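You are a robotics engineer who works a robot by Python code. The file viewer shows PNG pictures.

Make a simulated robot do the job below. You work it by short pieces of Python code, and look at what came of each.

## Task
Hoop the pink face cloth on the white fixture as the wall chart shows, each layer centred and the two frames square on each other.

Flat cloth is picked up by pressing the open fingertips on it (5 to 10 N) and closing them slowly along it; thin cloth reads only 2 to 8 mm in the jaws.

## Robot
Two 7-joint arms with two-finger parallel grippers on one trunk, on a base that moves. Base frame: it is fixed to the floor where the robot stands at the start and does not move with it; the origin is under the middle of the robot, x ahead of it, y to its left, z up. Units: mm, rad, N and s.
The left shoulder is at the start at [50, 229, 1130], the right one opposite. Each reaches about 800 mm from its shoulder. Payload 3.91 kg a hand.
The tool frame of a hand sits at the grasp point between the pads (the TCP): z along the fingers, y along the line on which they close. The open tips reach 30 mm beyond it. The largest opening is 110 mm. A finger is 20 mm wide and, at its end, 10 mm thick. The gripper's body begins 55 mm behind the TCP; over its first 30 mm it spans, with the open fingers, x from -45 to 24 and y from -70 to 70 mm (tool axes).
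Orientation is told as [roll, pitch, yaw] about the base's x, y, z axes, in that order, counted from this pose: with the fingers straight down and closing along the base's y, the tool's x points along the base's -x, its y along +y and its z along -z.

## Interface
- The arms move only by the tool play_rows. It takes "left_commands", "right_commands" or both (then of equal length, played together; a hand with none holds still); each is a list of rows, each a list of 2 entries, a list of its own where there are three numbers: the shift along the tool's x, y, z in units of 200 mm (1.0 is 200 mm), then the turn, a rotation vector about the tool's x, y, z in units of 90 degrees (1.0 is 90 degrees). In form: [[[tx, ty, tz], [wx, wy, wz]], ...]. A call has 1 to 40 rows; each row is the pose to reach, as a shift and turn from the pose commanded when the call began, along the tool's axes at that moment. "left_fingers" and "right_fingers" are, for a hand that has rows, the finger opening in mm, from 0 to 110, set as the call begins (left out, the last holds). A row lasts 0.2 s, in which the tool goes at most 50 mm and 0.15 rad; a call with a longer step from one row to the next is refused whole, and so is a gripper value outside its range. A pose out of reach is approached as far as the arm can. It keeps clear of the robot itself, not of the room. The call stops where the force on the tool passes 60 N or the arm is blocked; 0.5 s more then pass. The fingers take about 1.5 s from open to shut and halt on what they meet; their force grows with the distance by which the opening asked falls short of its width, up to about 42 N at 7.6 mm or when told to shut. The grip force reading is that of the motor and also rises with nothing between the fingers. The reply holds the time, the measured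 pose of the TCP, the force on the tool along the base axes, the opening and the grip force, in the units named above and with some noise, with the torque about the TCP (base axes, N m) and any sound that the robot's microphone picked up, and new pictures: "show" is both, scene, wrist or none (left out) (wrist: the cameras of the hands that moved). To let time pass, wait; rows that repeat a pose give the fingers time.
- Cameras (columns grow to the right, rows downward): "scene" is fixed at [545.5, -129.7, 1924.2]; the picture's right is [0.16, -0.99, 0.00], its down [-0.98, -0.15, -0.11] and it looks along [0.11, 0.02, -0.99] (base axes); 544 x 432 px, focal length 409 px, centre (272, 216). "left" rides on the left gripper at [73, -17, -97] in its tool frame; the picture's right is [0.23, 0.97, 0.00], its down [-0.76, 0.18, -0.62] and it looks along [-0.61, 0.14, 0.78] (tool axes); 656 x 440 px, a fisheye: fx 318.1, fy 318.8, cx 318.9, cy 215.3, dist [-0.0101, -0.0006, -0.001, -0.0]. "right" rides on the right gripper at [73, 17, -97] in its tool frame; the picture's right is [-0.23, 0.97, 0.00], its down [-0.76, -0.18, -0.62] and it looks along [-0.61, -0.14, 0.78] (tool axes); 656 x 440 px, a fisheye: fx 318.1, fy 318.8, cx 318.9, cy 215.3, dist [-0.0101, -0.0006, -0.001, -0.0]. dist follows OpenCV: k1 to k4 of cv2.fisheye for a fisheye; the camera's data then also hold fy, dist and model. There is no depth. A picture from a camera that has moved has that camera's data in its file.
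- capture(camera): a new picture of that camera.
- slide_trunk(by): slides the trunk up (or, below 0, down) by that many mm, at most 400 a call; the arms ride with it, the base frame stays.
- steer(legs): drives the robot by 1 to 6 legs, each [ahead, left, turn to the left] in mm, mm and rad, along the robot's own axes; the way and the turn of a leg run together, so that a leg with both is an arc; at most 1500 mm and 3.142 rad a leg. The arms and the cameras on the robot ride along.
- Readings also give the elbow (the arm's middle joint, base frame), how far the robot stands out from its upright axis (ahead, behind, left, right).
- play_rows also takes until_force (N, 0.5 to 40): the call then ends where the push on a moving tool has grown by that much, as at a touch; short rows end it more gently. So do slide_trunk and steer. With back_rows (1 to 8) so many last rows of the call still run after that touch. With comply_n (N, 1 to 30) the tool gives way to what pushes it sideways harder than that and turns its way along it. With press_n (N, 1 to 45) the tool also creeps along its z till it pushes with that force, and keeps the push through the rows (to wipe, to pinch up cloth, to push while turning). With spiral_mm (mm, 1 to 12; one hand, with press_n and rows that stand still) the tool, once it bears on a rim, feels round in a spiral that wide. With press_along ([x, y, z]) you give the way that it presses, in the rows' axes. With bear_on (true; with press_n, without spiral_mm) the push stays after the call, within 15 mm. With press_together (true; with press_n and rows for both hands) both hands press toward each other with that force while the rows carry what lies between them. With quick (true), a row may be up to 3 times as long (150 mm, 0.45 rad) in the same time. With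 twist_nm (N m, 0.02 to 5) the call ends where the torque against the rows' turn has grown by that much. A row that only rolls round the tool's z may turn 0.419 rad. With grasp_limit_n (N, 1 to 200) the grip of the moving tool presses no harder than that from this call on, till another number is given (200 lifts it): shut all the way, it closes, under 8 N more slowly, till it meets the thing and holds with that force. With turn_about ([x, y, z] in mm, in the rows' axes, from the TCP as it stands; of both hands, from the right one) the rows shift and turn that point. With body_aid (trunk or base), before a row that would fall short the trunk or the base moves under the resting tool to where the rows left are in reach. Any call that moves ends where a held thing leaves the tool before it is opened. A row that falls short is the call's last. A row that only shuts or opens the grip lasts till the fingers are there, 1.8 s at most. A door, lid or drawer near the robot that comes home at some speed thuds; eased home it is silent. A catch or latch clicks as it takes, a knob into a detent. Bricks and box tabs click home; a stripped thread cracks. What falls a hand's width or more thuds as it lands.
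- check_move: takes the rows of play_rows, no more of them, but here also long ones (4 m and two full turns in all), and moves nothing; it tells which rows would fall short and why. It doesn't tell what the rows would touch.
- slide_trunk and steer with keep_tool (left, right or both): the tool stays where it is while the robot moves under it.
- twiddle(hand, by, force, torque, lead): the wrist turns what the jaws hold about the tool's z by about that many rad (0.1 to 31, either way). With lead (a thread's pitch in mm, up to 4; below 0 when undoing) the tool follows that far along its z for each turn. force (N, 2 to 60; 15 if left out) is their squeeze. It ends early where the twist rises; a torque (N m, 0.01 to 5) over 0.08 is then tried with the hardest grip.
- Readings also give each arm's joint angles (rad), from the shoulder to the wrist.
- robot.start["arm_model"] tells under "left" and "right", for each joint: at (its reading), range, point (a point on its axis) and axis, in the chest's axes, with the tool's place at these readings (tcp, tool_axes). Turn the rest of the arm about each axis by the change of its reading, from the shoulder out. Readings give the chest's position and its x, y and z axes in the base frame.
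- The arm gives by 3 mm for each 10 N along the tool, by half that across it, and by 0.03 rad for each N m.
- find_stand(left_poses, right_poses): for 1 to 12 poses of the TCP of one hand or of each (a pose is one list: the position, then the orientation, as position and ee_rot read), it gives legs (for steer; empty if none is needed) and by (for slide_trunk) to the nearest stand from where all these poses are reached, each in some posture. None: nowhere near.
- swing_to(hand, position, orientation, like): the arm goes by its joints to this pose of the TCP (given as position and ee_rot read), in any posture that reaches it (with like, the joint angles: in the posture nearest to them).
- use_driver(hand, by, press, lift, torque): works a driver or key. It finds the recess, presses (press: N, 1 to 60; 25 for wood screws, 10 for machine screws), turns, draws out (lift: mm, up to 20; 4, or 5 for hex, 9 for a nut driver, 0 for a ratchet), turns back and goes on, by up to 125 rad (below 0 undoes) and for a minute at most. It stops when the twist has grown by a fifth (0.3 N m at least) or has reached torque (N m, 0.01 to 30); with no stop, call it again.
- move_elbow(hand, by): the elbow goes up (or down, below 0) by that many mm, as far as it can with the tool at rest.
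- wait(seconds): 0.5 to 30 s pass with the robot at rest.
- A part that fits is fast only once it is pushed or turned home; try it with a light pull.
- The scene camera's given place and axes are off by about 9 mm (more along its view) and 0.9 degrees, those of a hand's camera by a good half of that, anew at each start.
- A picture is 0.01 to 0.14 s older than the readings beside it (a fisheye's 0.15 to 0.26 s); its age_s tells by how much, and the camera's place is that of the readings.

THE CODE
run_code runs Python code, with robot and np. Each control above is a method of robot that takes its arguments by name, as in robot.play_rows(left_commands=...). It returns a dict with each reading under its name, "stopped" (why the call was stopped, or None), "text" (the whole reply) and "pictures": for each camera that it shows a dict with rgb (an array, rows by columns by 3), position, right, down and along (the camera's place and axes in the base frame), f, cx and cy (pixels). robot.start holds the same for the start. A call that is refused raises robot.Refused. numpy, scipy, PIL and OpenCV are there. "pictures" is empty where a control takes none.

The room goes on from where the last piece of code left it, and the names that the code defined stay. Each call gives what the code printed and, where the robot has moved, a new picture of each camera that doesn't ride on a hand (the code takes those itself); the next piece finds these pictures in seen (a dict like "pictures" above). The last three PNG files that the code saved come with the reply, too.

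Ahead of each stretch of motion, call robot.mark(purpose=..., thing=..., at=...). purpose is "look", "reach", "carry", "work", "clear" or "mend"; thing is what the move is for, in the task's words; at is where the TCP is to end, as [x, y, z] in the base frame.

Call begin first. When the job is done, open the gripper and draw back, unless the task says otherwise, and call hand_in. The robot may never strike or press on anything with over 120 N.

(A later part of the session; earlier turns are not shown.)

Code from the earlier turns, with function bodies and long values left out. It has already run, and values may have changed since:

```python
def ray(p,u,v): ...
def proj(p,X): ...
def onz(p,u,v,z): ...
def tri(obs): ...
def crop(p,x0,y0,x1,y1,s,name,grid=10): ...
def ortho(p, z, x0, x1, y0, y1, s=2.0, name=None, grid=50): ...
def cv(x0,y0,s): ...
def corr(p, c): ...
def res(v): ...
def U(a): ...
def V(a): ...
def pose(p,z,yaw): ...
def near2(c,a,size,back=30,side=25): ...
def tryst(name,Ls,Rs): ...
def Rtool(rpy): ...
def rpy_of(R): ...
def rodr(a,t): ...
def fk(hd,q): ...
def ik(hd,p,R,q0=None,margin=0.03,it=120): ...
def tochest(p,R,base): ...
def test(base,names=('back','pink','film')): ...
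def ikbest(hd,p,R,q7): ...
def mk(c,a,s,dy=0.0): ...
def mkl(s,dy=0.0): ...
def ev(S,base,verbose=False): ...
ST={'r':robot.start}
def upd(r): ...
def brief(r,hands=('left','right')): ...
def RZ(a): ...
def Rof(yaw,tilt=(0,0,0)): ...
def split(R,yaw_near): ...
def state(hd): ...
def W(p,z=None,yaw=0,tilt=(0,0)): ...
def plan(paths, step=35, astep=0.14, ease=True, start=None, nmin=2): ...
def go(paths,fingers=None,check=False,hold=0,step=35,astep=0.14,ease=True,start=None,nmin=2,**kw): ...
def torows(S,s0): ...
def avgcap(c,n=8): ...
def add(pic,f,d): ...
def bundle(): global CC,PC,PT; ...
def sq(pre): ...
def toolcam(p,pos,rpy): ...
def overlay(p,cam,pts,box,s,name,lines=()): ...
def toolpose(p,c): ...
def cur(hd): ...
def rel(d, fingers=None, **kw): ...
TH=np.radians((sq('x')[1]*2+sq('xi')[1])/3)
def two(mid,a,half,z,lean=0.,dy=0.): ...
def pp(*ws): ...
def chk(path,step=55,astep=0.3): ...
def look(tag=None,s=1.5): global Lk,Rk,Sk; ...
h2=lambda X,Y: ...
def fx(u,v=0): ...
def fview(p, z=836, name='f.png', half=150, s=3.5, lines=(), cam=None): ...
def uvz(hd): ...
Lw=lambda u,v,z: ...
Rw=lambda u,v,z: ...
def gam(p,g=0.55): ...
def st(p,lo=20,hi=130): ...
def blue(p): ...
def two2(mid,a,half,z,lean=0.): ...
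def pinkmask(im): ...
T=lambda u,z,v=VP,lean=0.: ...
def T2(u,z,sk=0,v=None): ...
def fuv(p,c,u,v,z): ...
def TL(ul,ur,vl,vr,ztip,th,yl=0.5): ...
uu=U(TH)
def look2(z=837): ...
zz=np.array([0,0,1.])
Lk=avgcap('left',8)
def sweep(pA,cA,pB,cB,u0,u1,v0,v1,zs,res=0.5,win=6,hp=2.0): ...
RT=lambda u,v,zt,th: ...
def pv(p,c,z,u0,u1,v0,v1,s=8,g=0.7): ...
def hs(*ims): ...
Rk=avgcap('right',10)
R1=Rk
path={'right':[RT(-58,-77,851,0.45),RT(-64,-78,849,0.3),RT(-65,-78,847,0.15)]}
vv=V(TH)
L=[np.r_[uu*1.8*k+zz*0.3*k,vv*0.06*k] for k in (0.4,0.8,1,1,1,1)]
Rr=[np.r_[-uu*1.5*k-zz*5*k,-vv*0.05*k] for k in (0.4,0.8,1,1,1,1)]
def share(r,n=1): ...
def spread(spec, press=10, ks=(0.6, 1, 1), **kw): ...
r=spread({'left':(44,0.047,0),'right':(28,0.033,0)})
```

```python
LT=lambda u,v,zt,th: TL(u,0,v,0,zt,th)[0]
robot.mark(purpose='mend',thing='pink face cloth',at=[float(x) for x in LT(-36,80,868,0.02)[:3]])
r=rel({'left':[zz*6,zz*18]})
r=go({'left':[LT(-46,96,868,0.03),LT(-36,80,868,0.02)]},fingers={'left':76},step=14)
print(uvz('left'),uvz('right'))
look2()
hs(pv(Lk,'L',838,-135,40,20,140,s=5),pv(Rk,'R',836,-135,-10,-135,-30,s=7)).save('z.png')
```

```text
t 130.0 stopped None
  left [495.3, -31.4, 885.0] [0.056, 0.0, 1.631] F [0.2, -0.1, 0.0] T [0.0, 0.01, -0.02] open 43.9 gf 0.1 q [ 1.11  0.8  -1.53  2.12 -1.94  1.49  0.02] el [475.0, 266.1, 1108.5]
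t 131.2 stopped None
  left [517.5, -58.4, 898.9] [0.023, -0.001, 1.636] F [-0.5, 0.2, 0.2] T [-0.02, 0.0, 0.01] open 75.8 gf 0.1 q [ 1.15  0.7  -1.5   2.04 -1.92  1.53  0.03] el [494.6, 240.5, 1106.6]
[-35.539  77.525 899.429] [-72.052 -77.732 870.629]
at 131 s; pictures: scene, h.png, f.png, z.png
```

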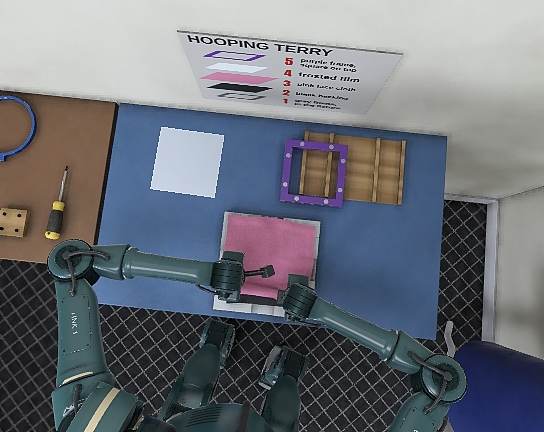

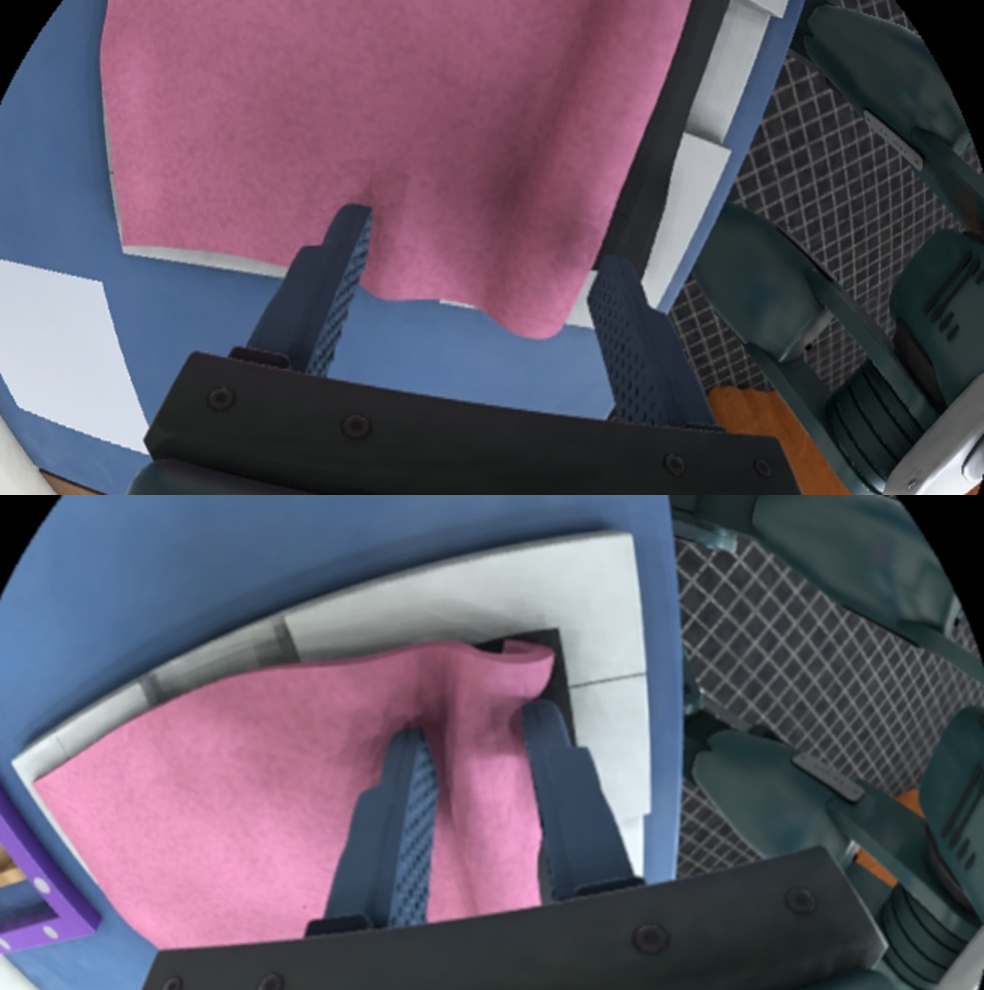

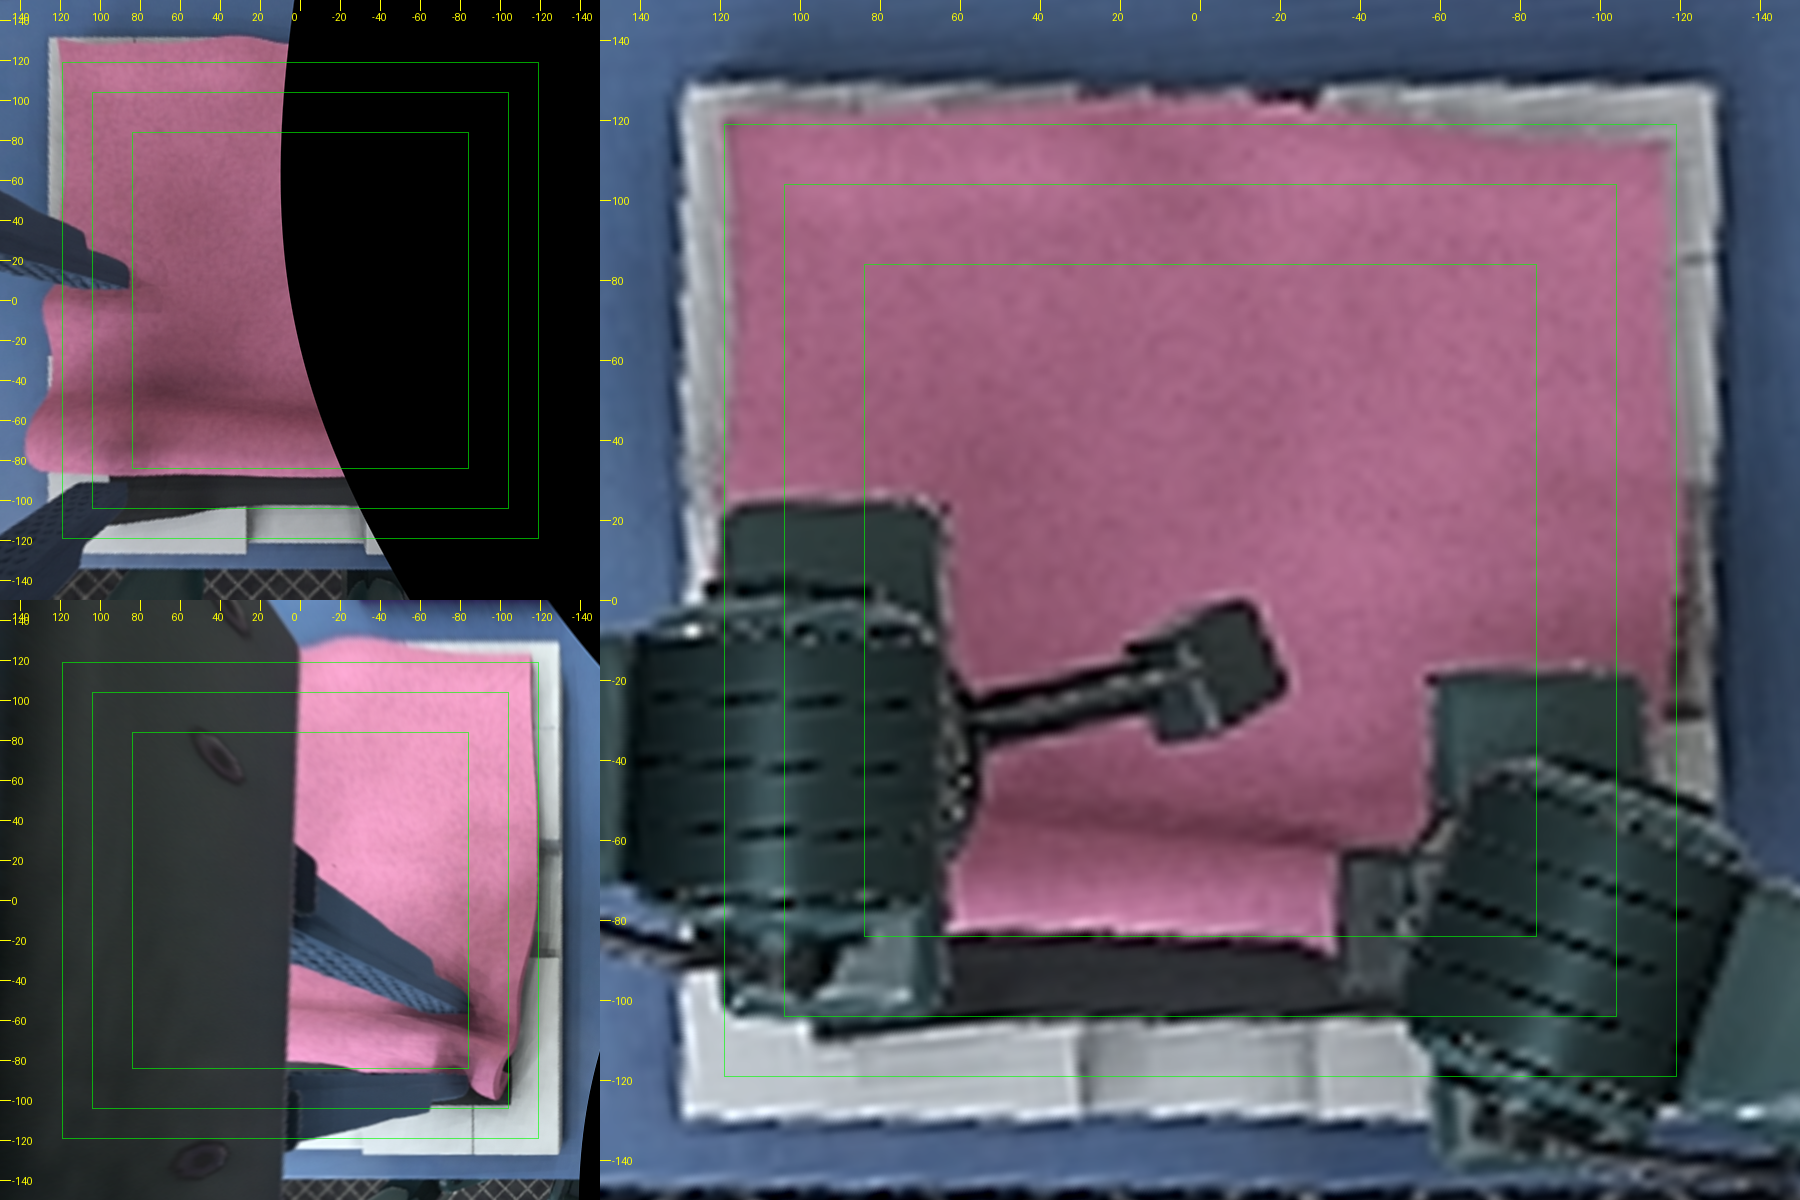

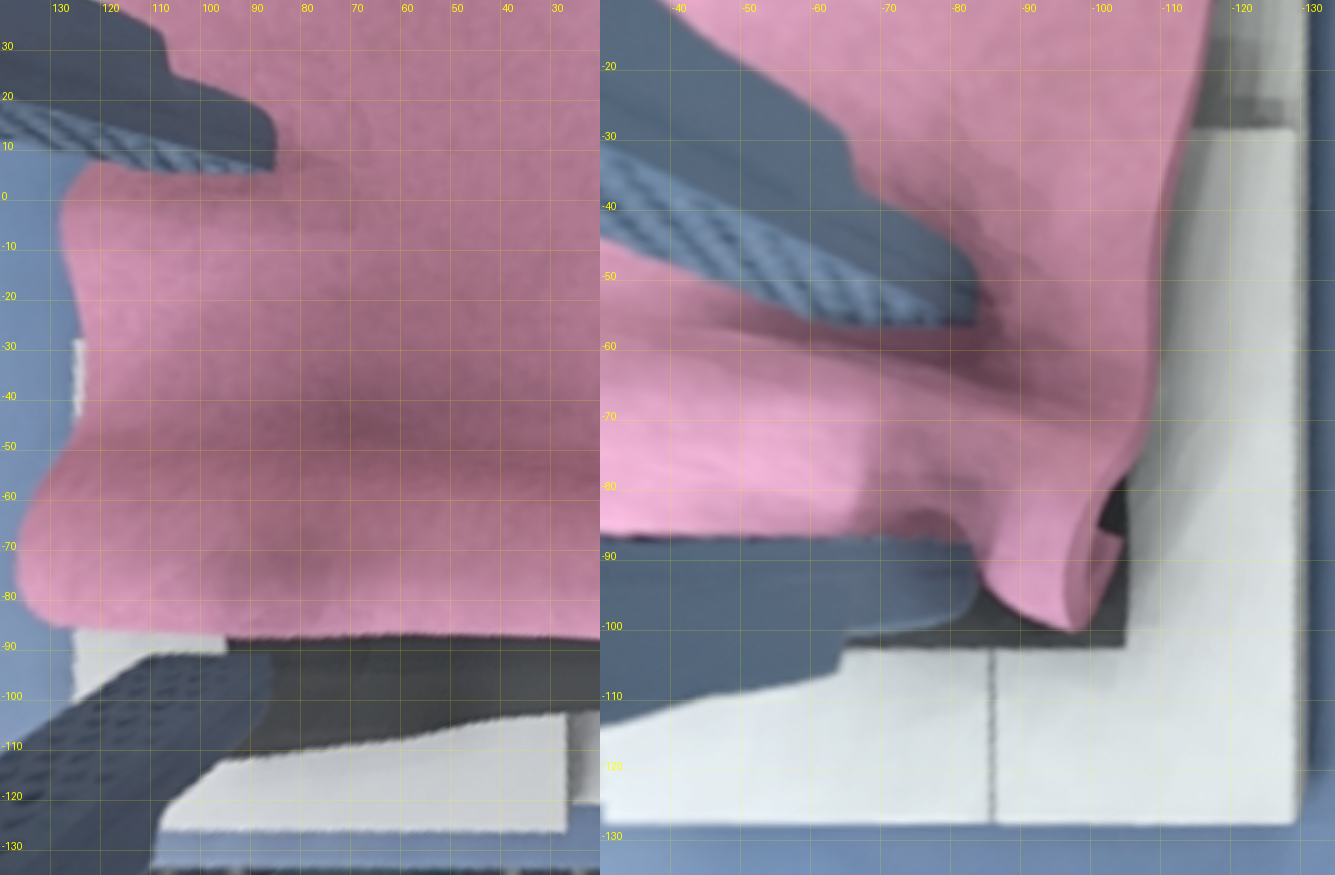

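```python
robot.mark(purpose='work',thing='pink face cloth',at=[float(x) for x in LT(-29,79,840,0.02)[:3]])
r=go({'left':[LT(-40,80,860,0.02),LT(-34,80,850,0.02),LT(-30,80,844,0.02)]},fingers={'left':72},step=8)
r=rel({'left':[uu*1-zz*2]*4},press_n=10)
share(r)
look2()
hs(pv(Lk,'L',838,-135,40,20,140,s=5),pv(Rk,'R',836,-135,-10,-135,-30,s=7)).save('z.png')
```

```text
t 132.7 stopped None
  left [523.2, -54.3, 873.1] [0.016, -0.002, 1.638] F [-0.2, -0.1, 1.0] T [-0.04, 0.04, 0.0] open 72.1 gf 0.3 q [ 1.11  0.71 -1.53  2.   -1.98  1.48 -0.  ] el [492.1, 243.2, 1097.6]
t 133.7 stopped None
  left [524.6, -53.9, 870.7] [0.02, -0.001, 1.637] F [-0.2, 0.7, 9.6] T [0.01, 0.19, 0.02] open 72.1 gf 0.1 q [ 1.11  0.7  -1.53  1.99 -1.98  1.48 -0.01] el [490.9, 240.7, 1097.5]
  left_mean force [-1.56, 0.64, 9.69]
  right_mean force [1.55, 1.14, 8.39]
left [-29.1  80.8 870.5] tilt 0.020 Fu -1.5 Fz 9.7  cop u -14.2 v 0.0 (tips ±41) far share 0.33
right [-72.2 -77.8 870.6] tilt 0.027 Fu 1.6 Fz 8.4  cop u 8.2 v -3.4 (tips ±19) far share 0.71
at 134 s; pictures: scene, h.png, f.png, z.png
```

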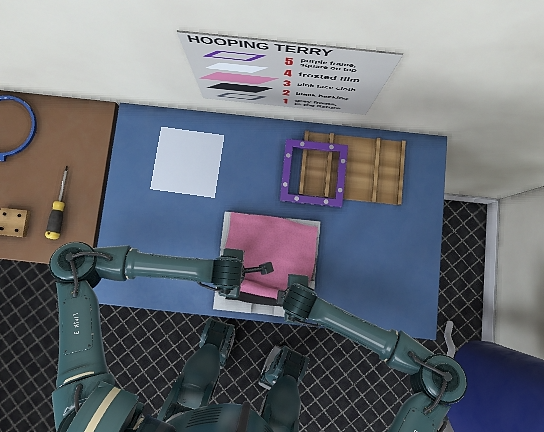

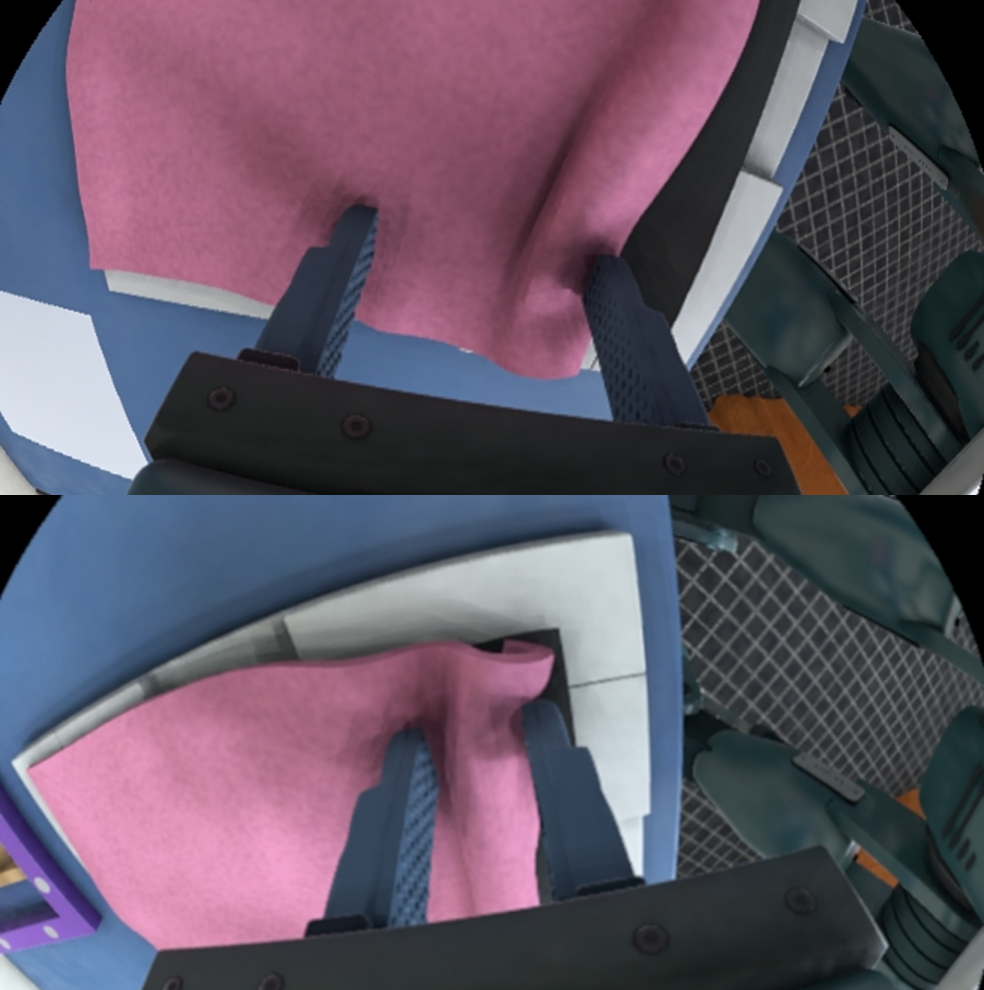

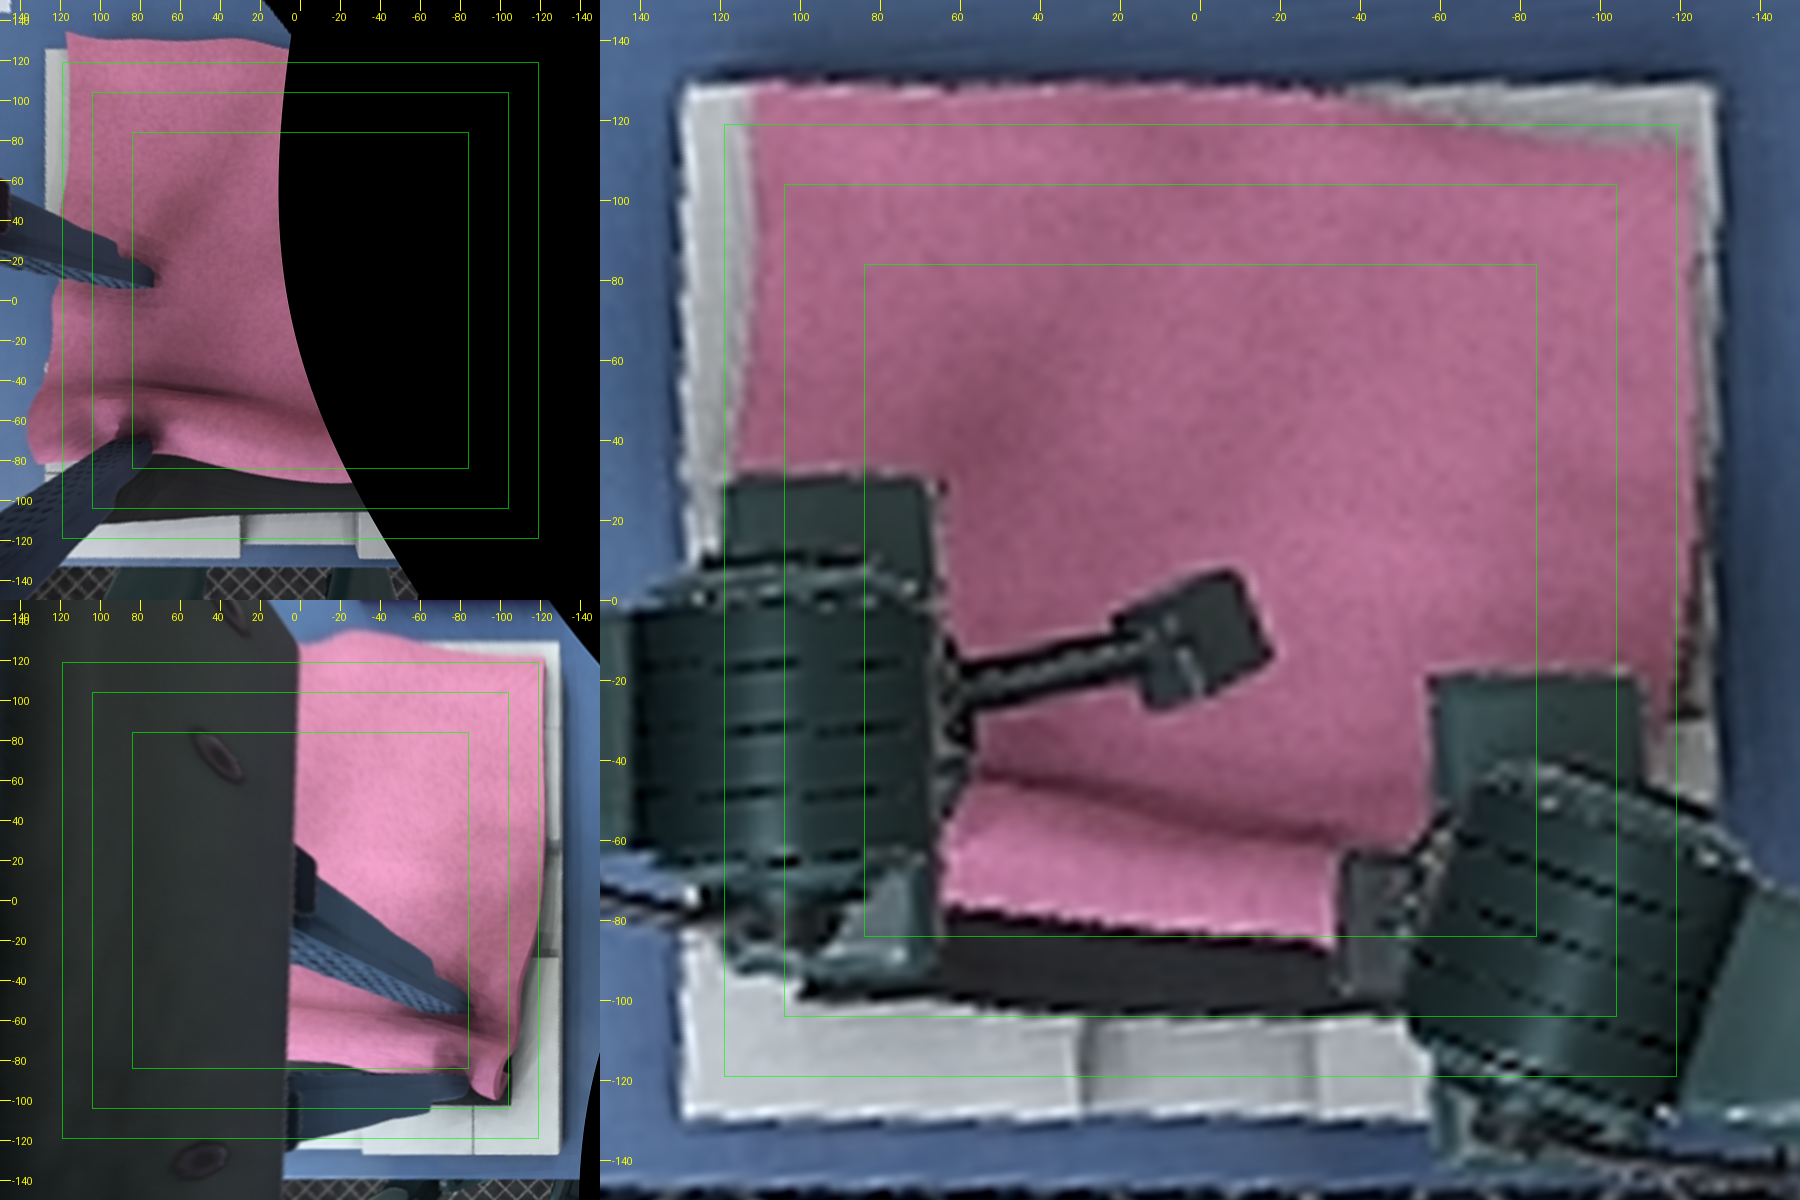

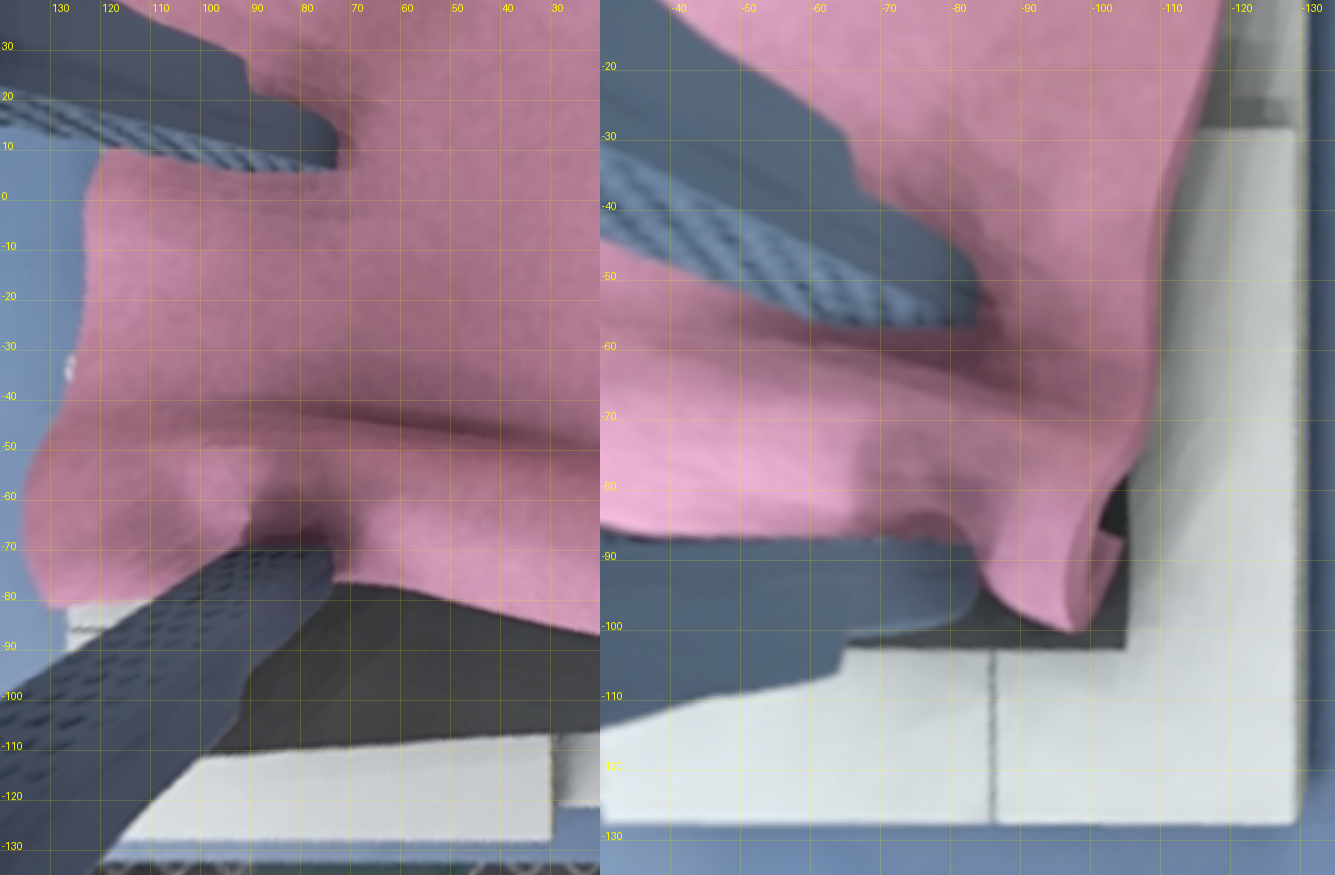

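```python
robot.mark(purpose='work',thing='pink face cloth',at=[float(x) for x in np.r_[fx(-45,80)[:2],871]])
r=spread({'left':(72,0.05,-7),'right':(28.4,0.035,0)},ks=(0.5,1,1))
r=spread({'left':(88,0.044,0),'right':(40,0.032,0)})
look2()
hs(pv(Lk,'L',838,-135,40,20,140,s=5),pv(Rk,'R',836,-135,-10,-135,-30,s=7)).save('z.png')
```

```text
t 134.5 stopped None
  left [519.9, -54.5, 871.2] [0.035, 0.006, 1.637] F [1.8, 0.3, 8.2] T [0.0, -0.15, -0.01] open 72.1 gf 0.4 q [ 1.1   0.71 -1.53  2.   -1.97  1.47 -0.01] el [487.5, 244.6, 1096.4]
  right [490.9, -215.8, 871.2] [0.034, -0.001, 1.635] F [1.5, -0.4, 11.1] T [-0.02, -0.17, -0.06] open 28.4 gf 0.1 q [ 1.27  0.37 -1.72  1.81 -1.87  1.41  2.8 ] el [401.4, -490.0, 1118.1]
left [-33.   80.1 870.8] tilt 0.034 Fu 1.8 Fz 8.2  cop u 12.6 v -1.9 (tips ±41) far share 0.65
right [-72.2 -77.2 870.8] tilt 0.035 Fu 1.5 Fz 11.1  cop u 12.2 v -1.5 (tips ±19) far share 0.82
t 135.5 stopped None
  left [512.8, -54.2, 871.2] [0.036, 0.005, 1.64] F [0.0, 0.8, 10.5] T [0.06, -0.54, 0.02] open 87.8 gf 0.1 q [ 1.09  0.71 -1.53  2.02 -1.98  1.48  0.02] el [486.8, 243.9, 1096.6]
  right [485.4, -215.3, 870.7] [0.03, -0.001, 1.636] F [1.2, 0.4, 9.1] T [-0.01, -0.23, -0.02] open 40.1 gf 0.3 q [ 1.27  0.38 -1.73  1.84 -1.88  1.41  2.82] el [398.7, -497.0, 1118.9]
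left [-40.2  81.5 870.7] tilt 0.036 Fu 0.1 Fz 10.5  cop u 52.6 v 0.0 (tips ±49) far share 1.04
right [-77.5 -76.6 870.5] tilt 0.030 Fu 1.2 Fz 9.1  cop u 22.0 v -3.8 (tips ±25) far share 0.94
at 136 s; pictures: scene, h.png, f.png, z.png
```

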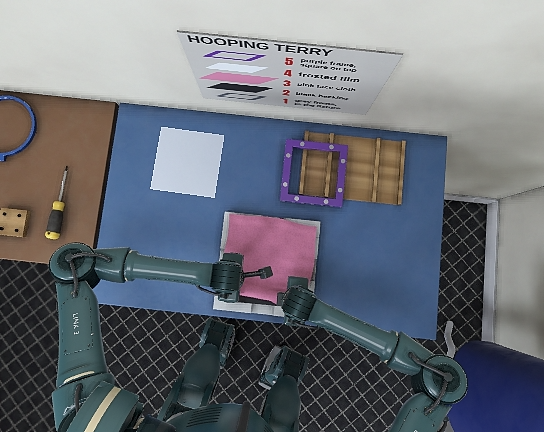

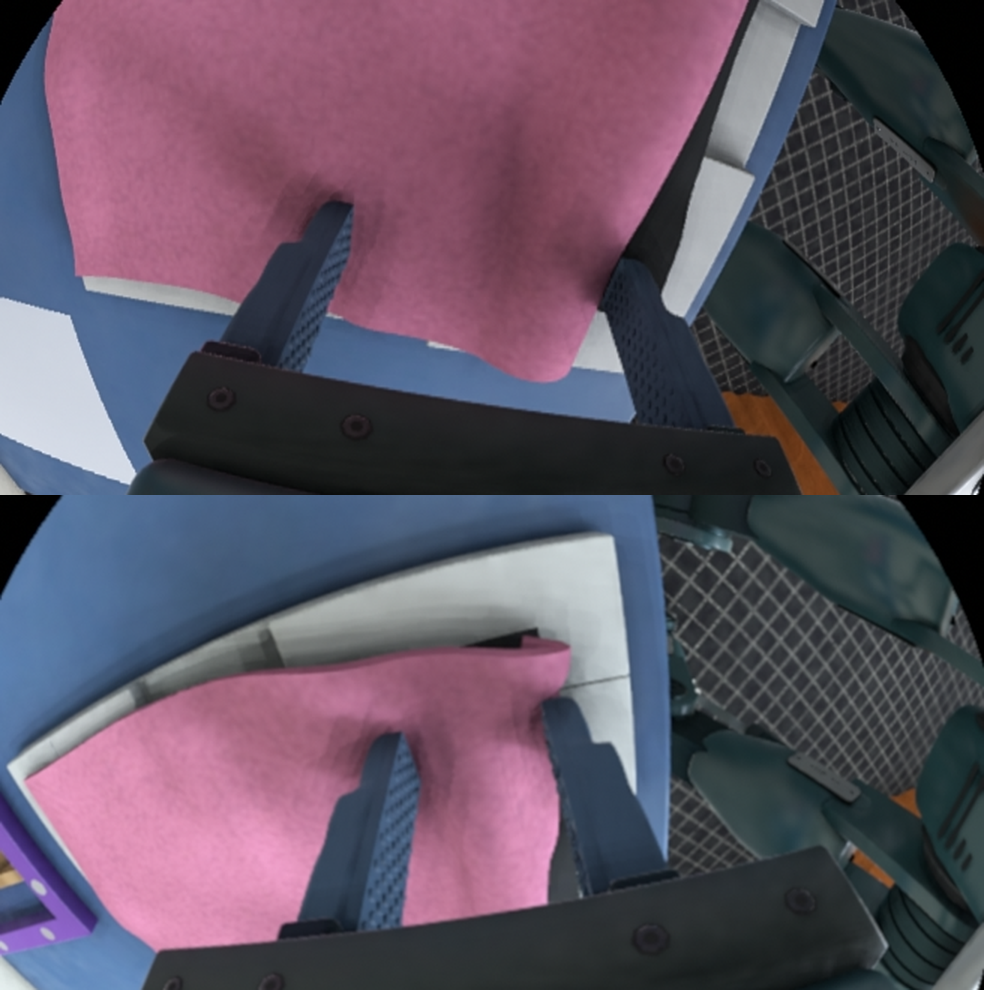

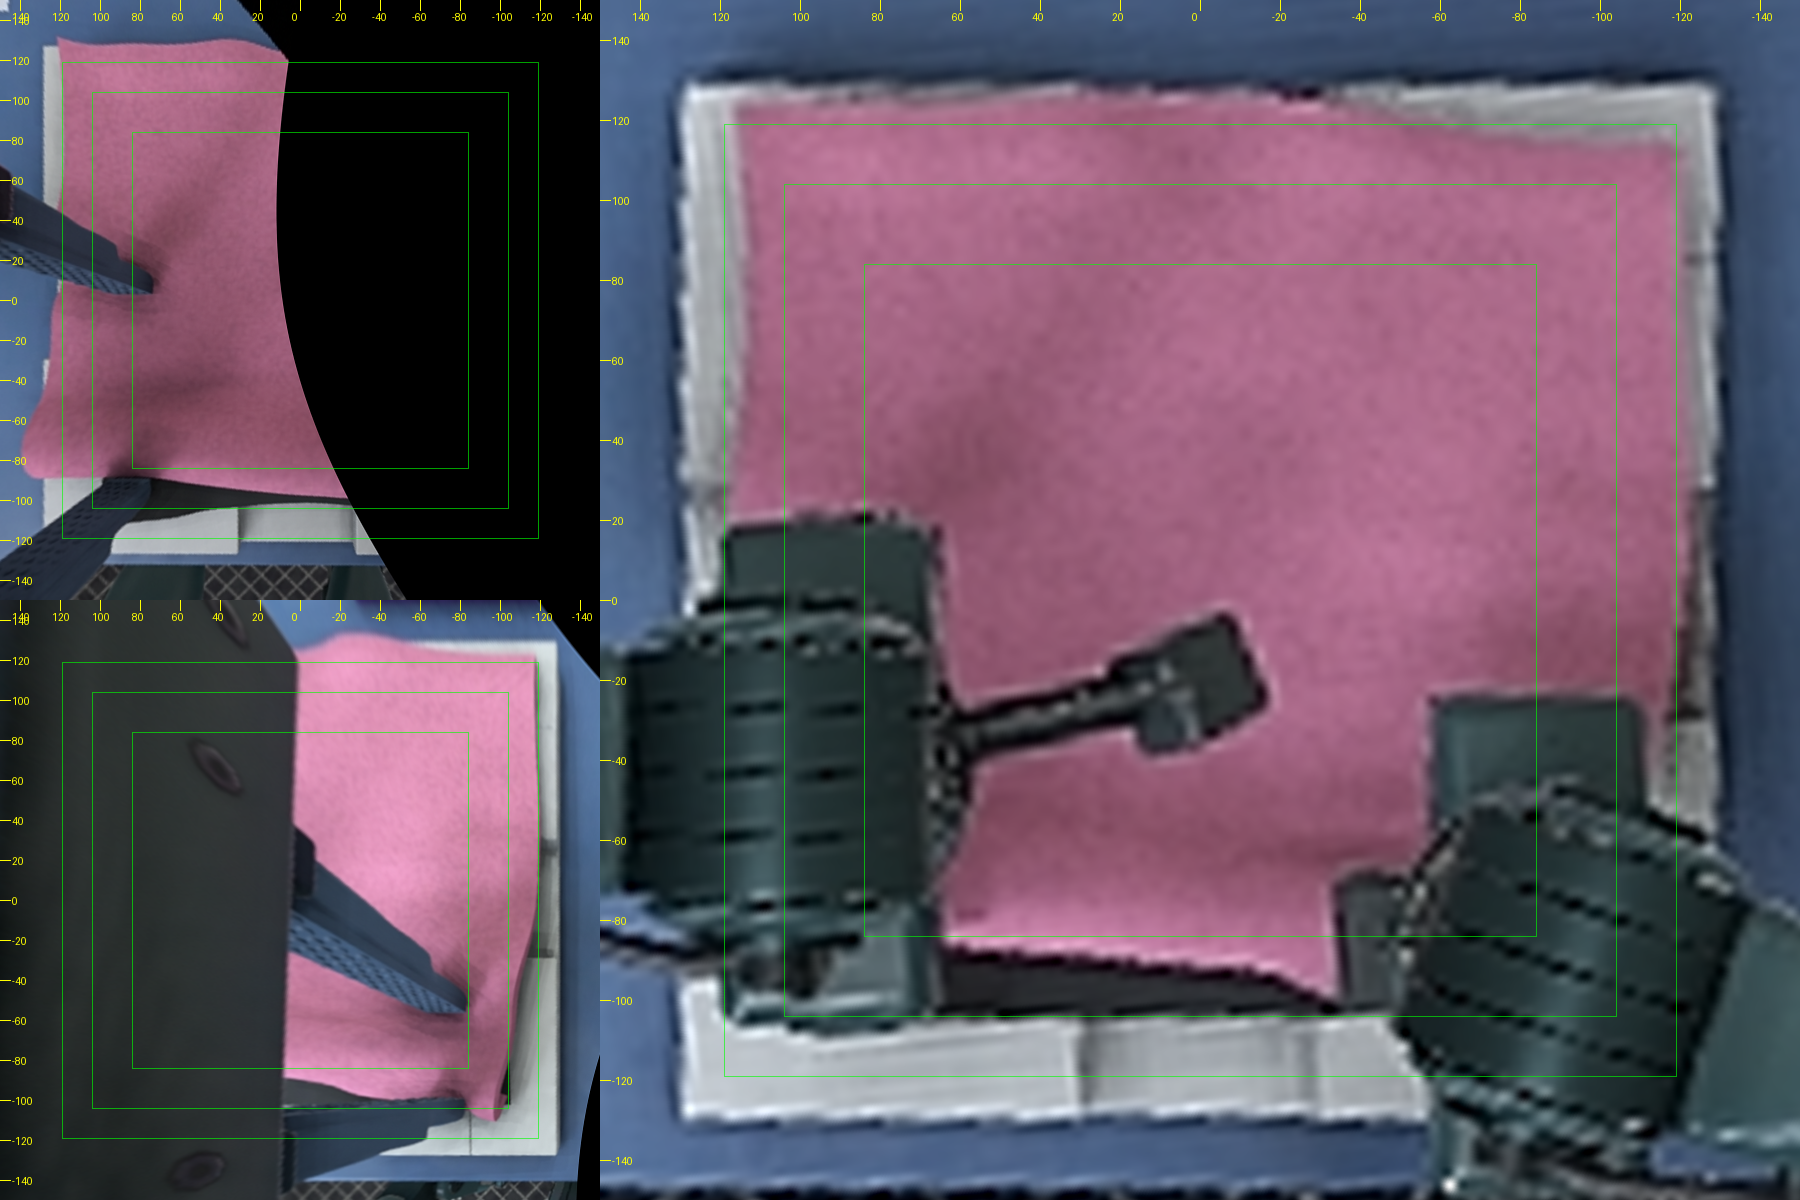

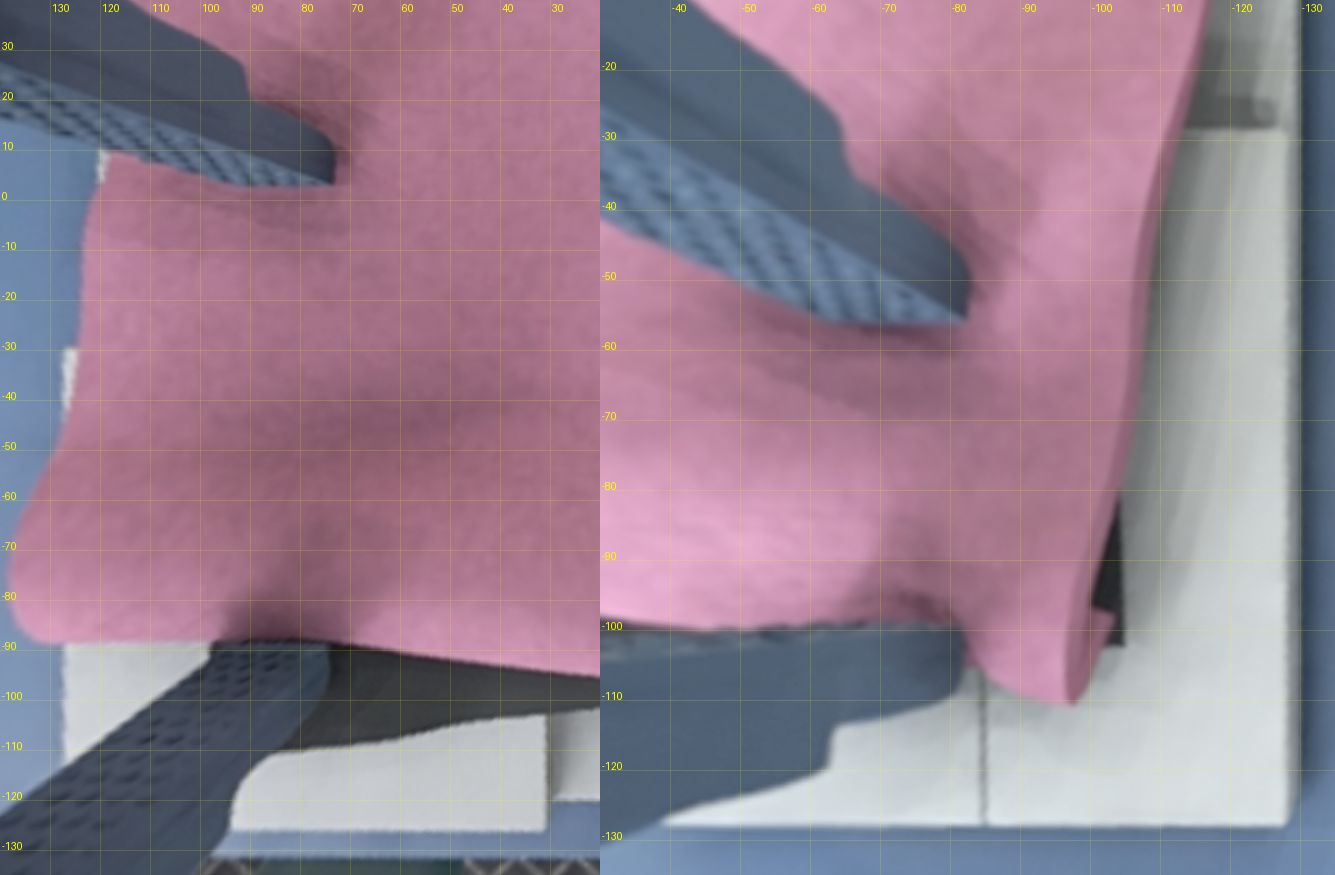

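```python
L0=Lk
r=spread({'right':(40.1,0.008,0)},ks=(1,1),press=9)
robot.mark(purpose='mend',thing='pink face cloth',at=[float(x) for x in LT(-68,110,870,0)[:3]])
r=rel({'left':[zz*8,zz*22]})
r=go({'left':[LT(-52,92,870,0.02),LT(-68,110,870,0)]},fingers={'left':48},step=16)
print(uvz('left'),uvz('right'))
look2()
hs(pv(Lk,'L',838,-135,40,20,150,s=5),pv(Rk,'R',836,-135,-10,-135,-30,s=7)).save('z.png')
```

```text
t 136.1 stopped None
  right [484.5, -215.8, 870.7] [0.013, 0.001, 1.633] F [1.3, -0.3, 9.8] T [-0.04, -0.18, -0.03] open 40.1 gf 0.1 q [ 1.27  0.38 -1.73  1.85 -1.91  1.4   2.83] el [399.0, -497.4, 1116.2]
left [-40.9  80.5 871. ] tilt 0.033 Fu 1.2 Fz 10.8  cop u 46.7 v -1.4 (tips ±49) far share 0.98
right [-78.4 -77.1 870.5] tilt 0.013 Fu 1.3 Fz 9.8  cop u 14.5 v -4.1 (tips ±25) far share 0.79
t 137.0 stopped None
  left [511.0, -56.4, 890.4] [0.055, 0.003, 1.636] F [0.1, -0.7, -0.2] T [-0.01, 0.01, -0.01] open 87.8 gf 0.0 q [ 1.12  0.71 -1.5   2.04 -1.92  1.52  0.02] el [490.4, 244.7, 1103.8]
t 138.3 stopped None
  left [485.9, -25.7, 898.1] [-0.001, 0.002, 1.639] F [-0.6, 1.1, 0.6] T [-0.02, -0.03, 0.0] open 70.0 gf 0.0 q [ 1.11  0.83 -1.52  2.22 -1.99  1.53  0.09] el [472.8, 272.1, 1109.4]
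[-66.127 111.321 898.157] [-78.881 -77.493 870.529]
at 139 s; pictures: scene, h.png, f.png, z.png
```

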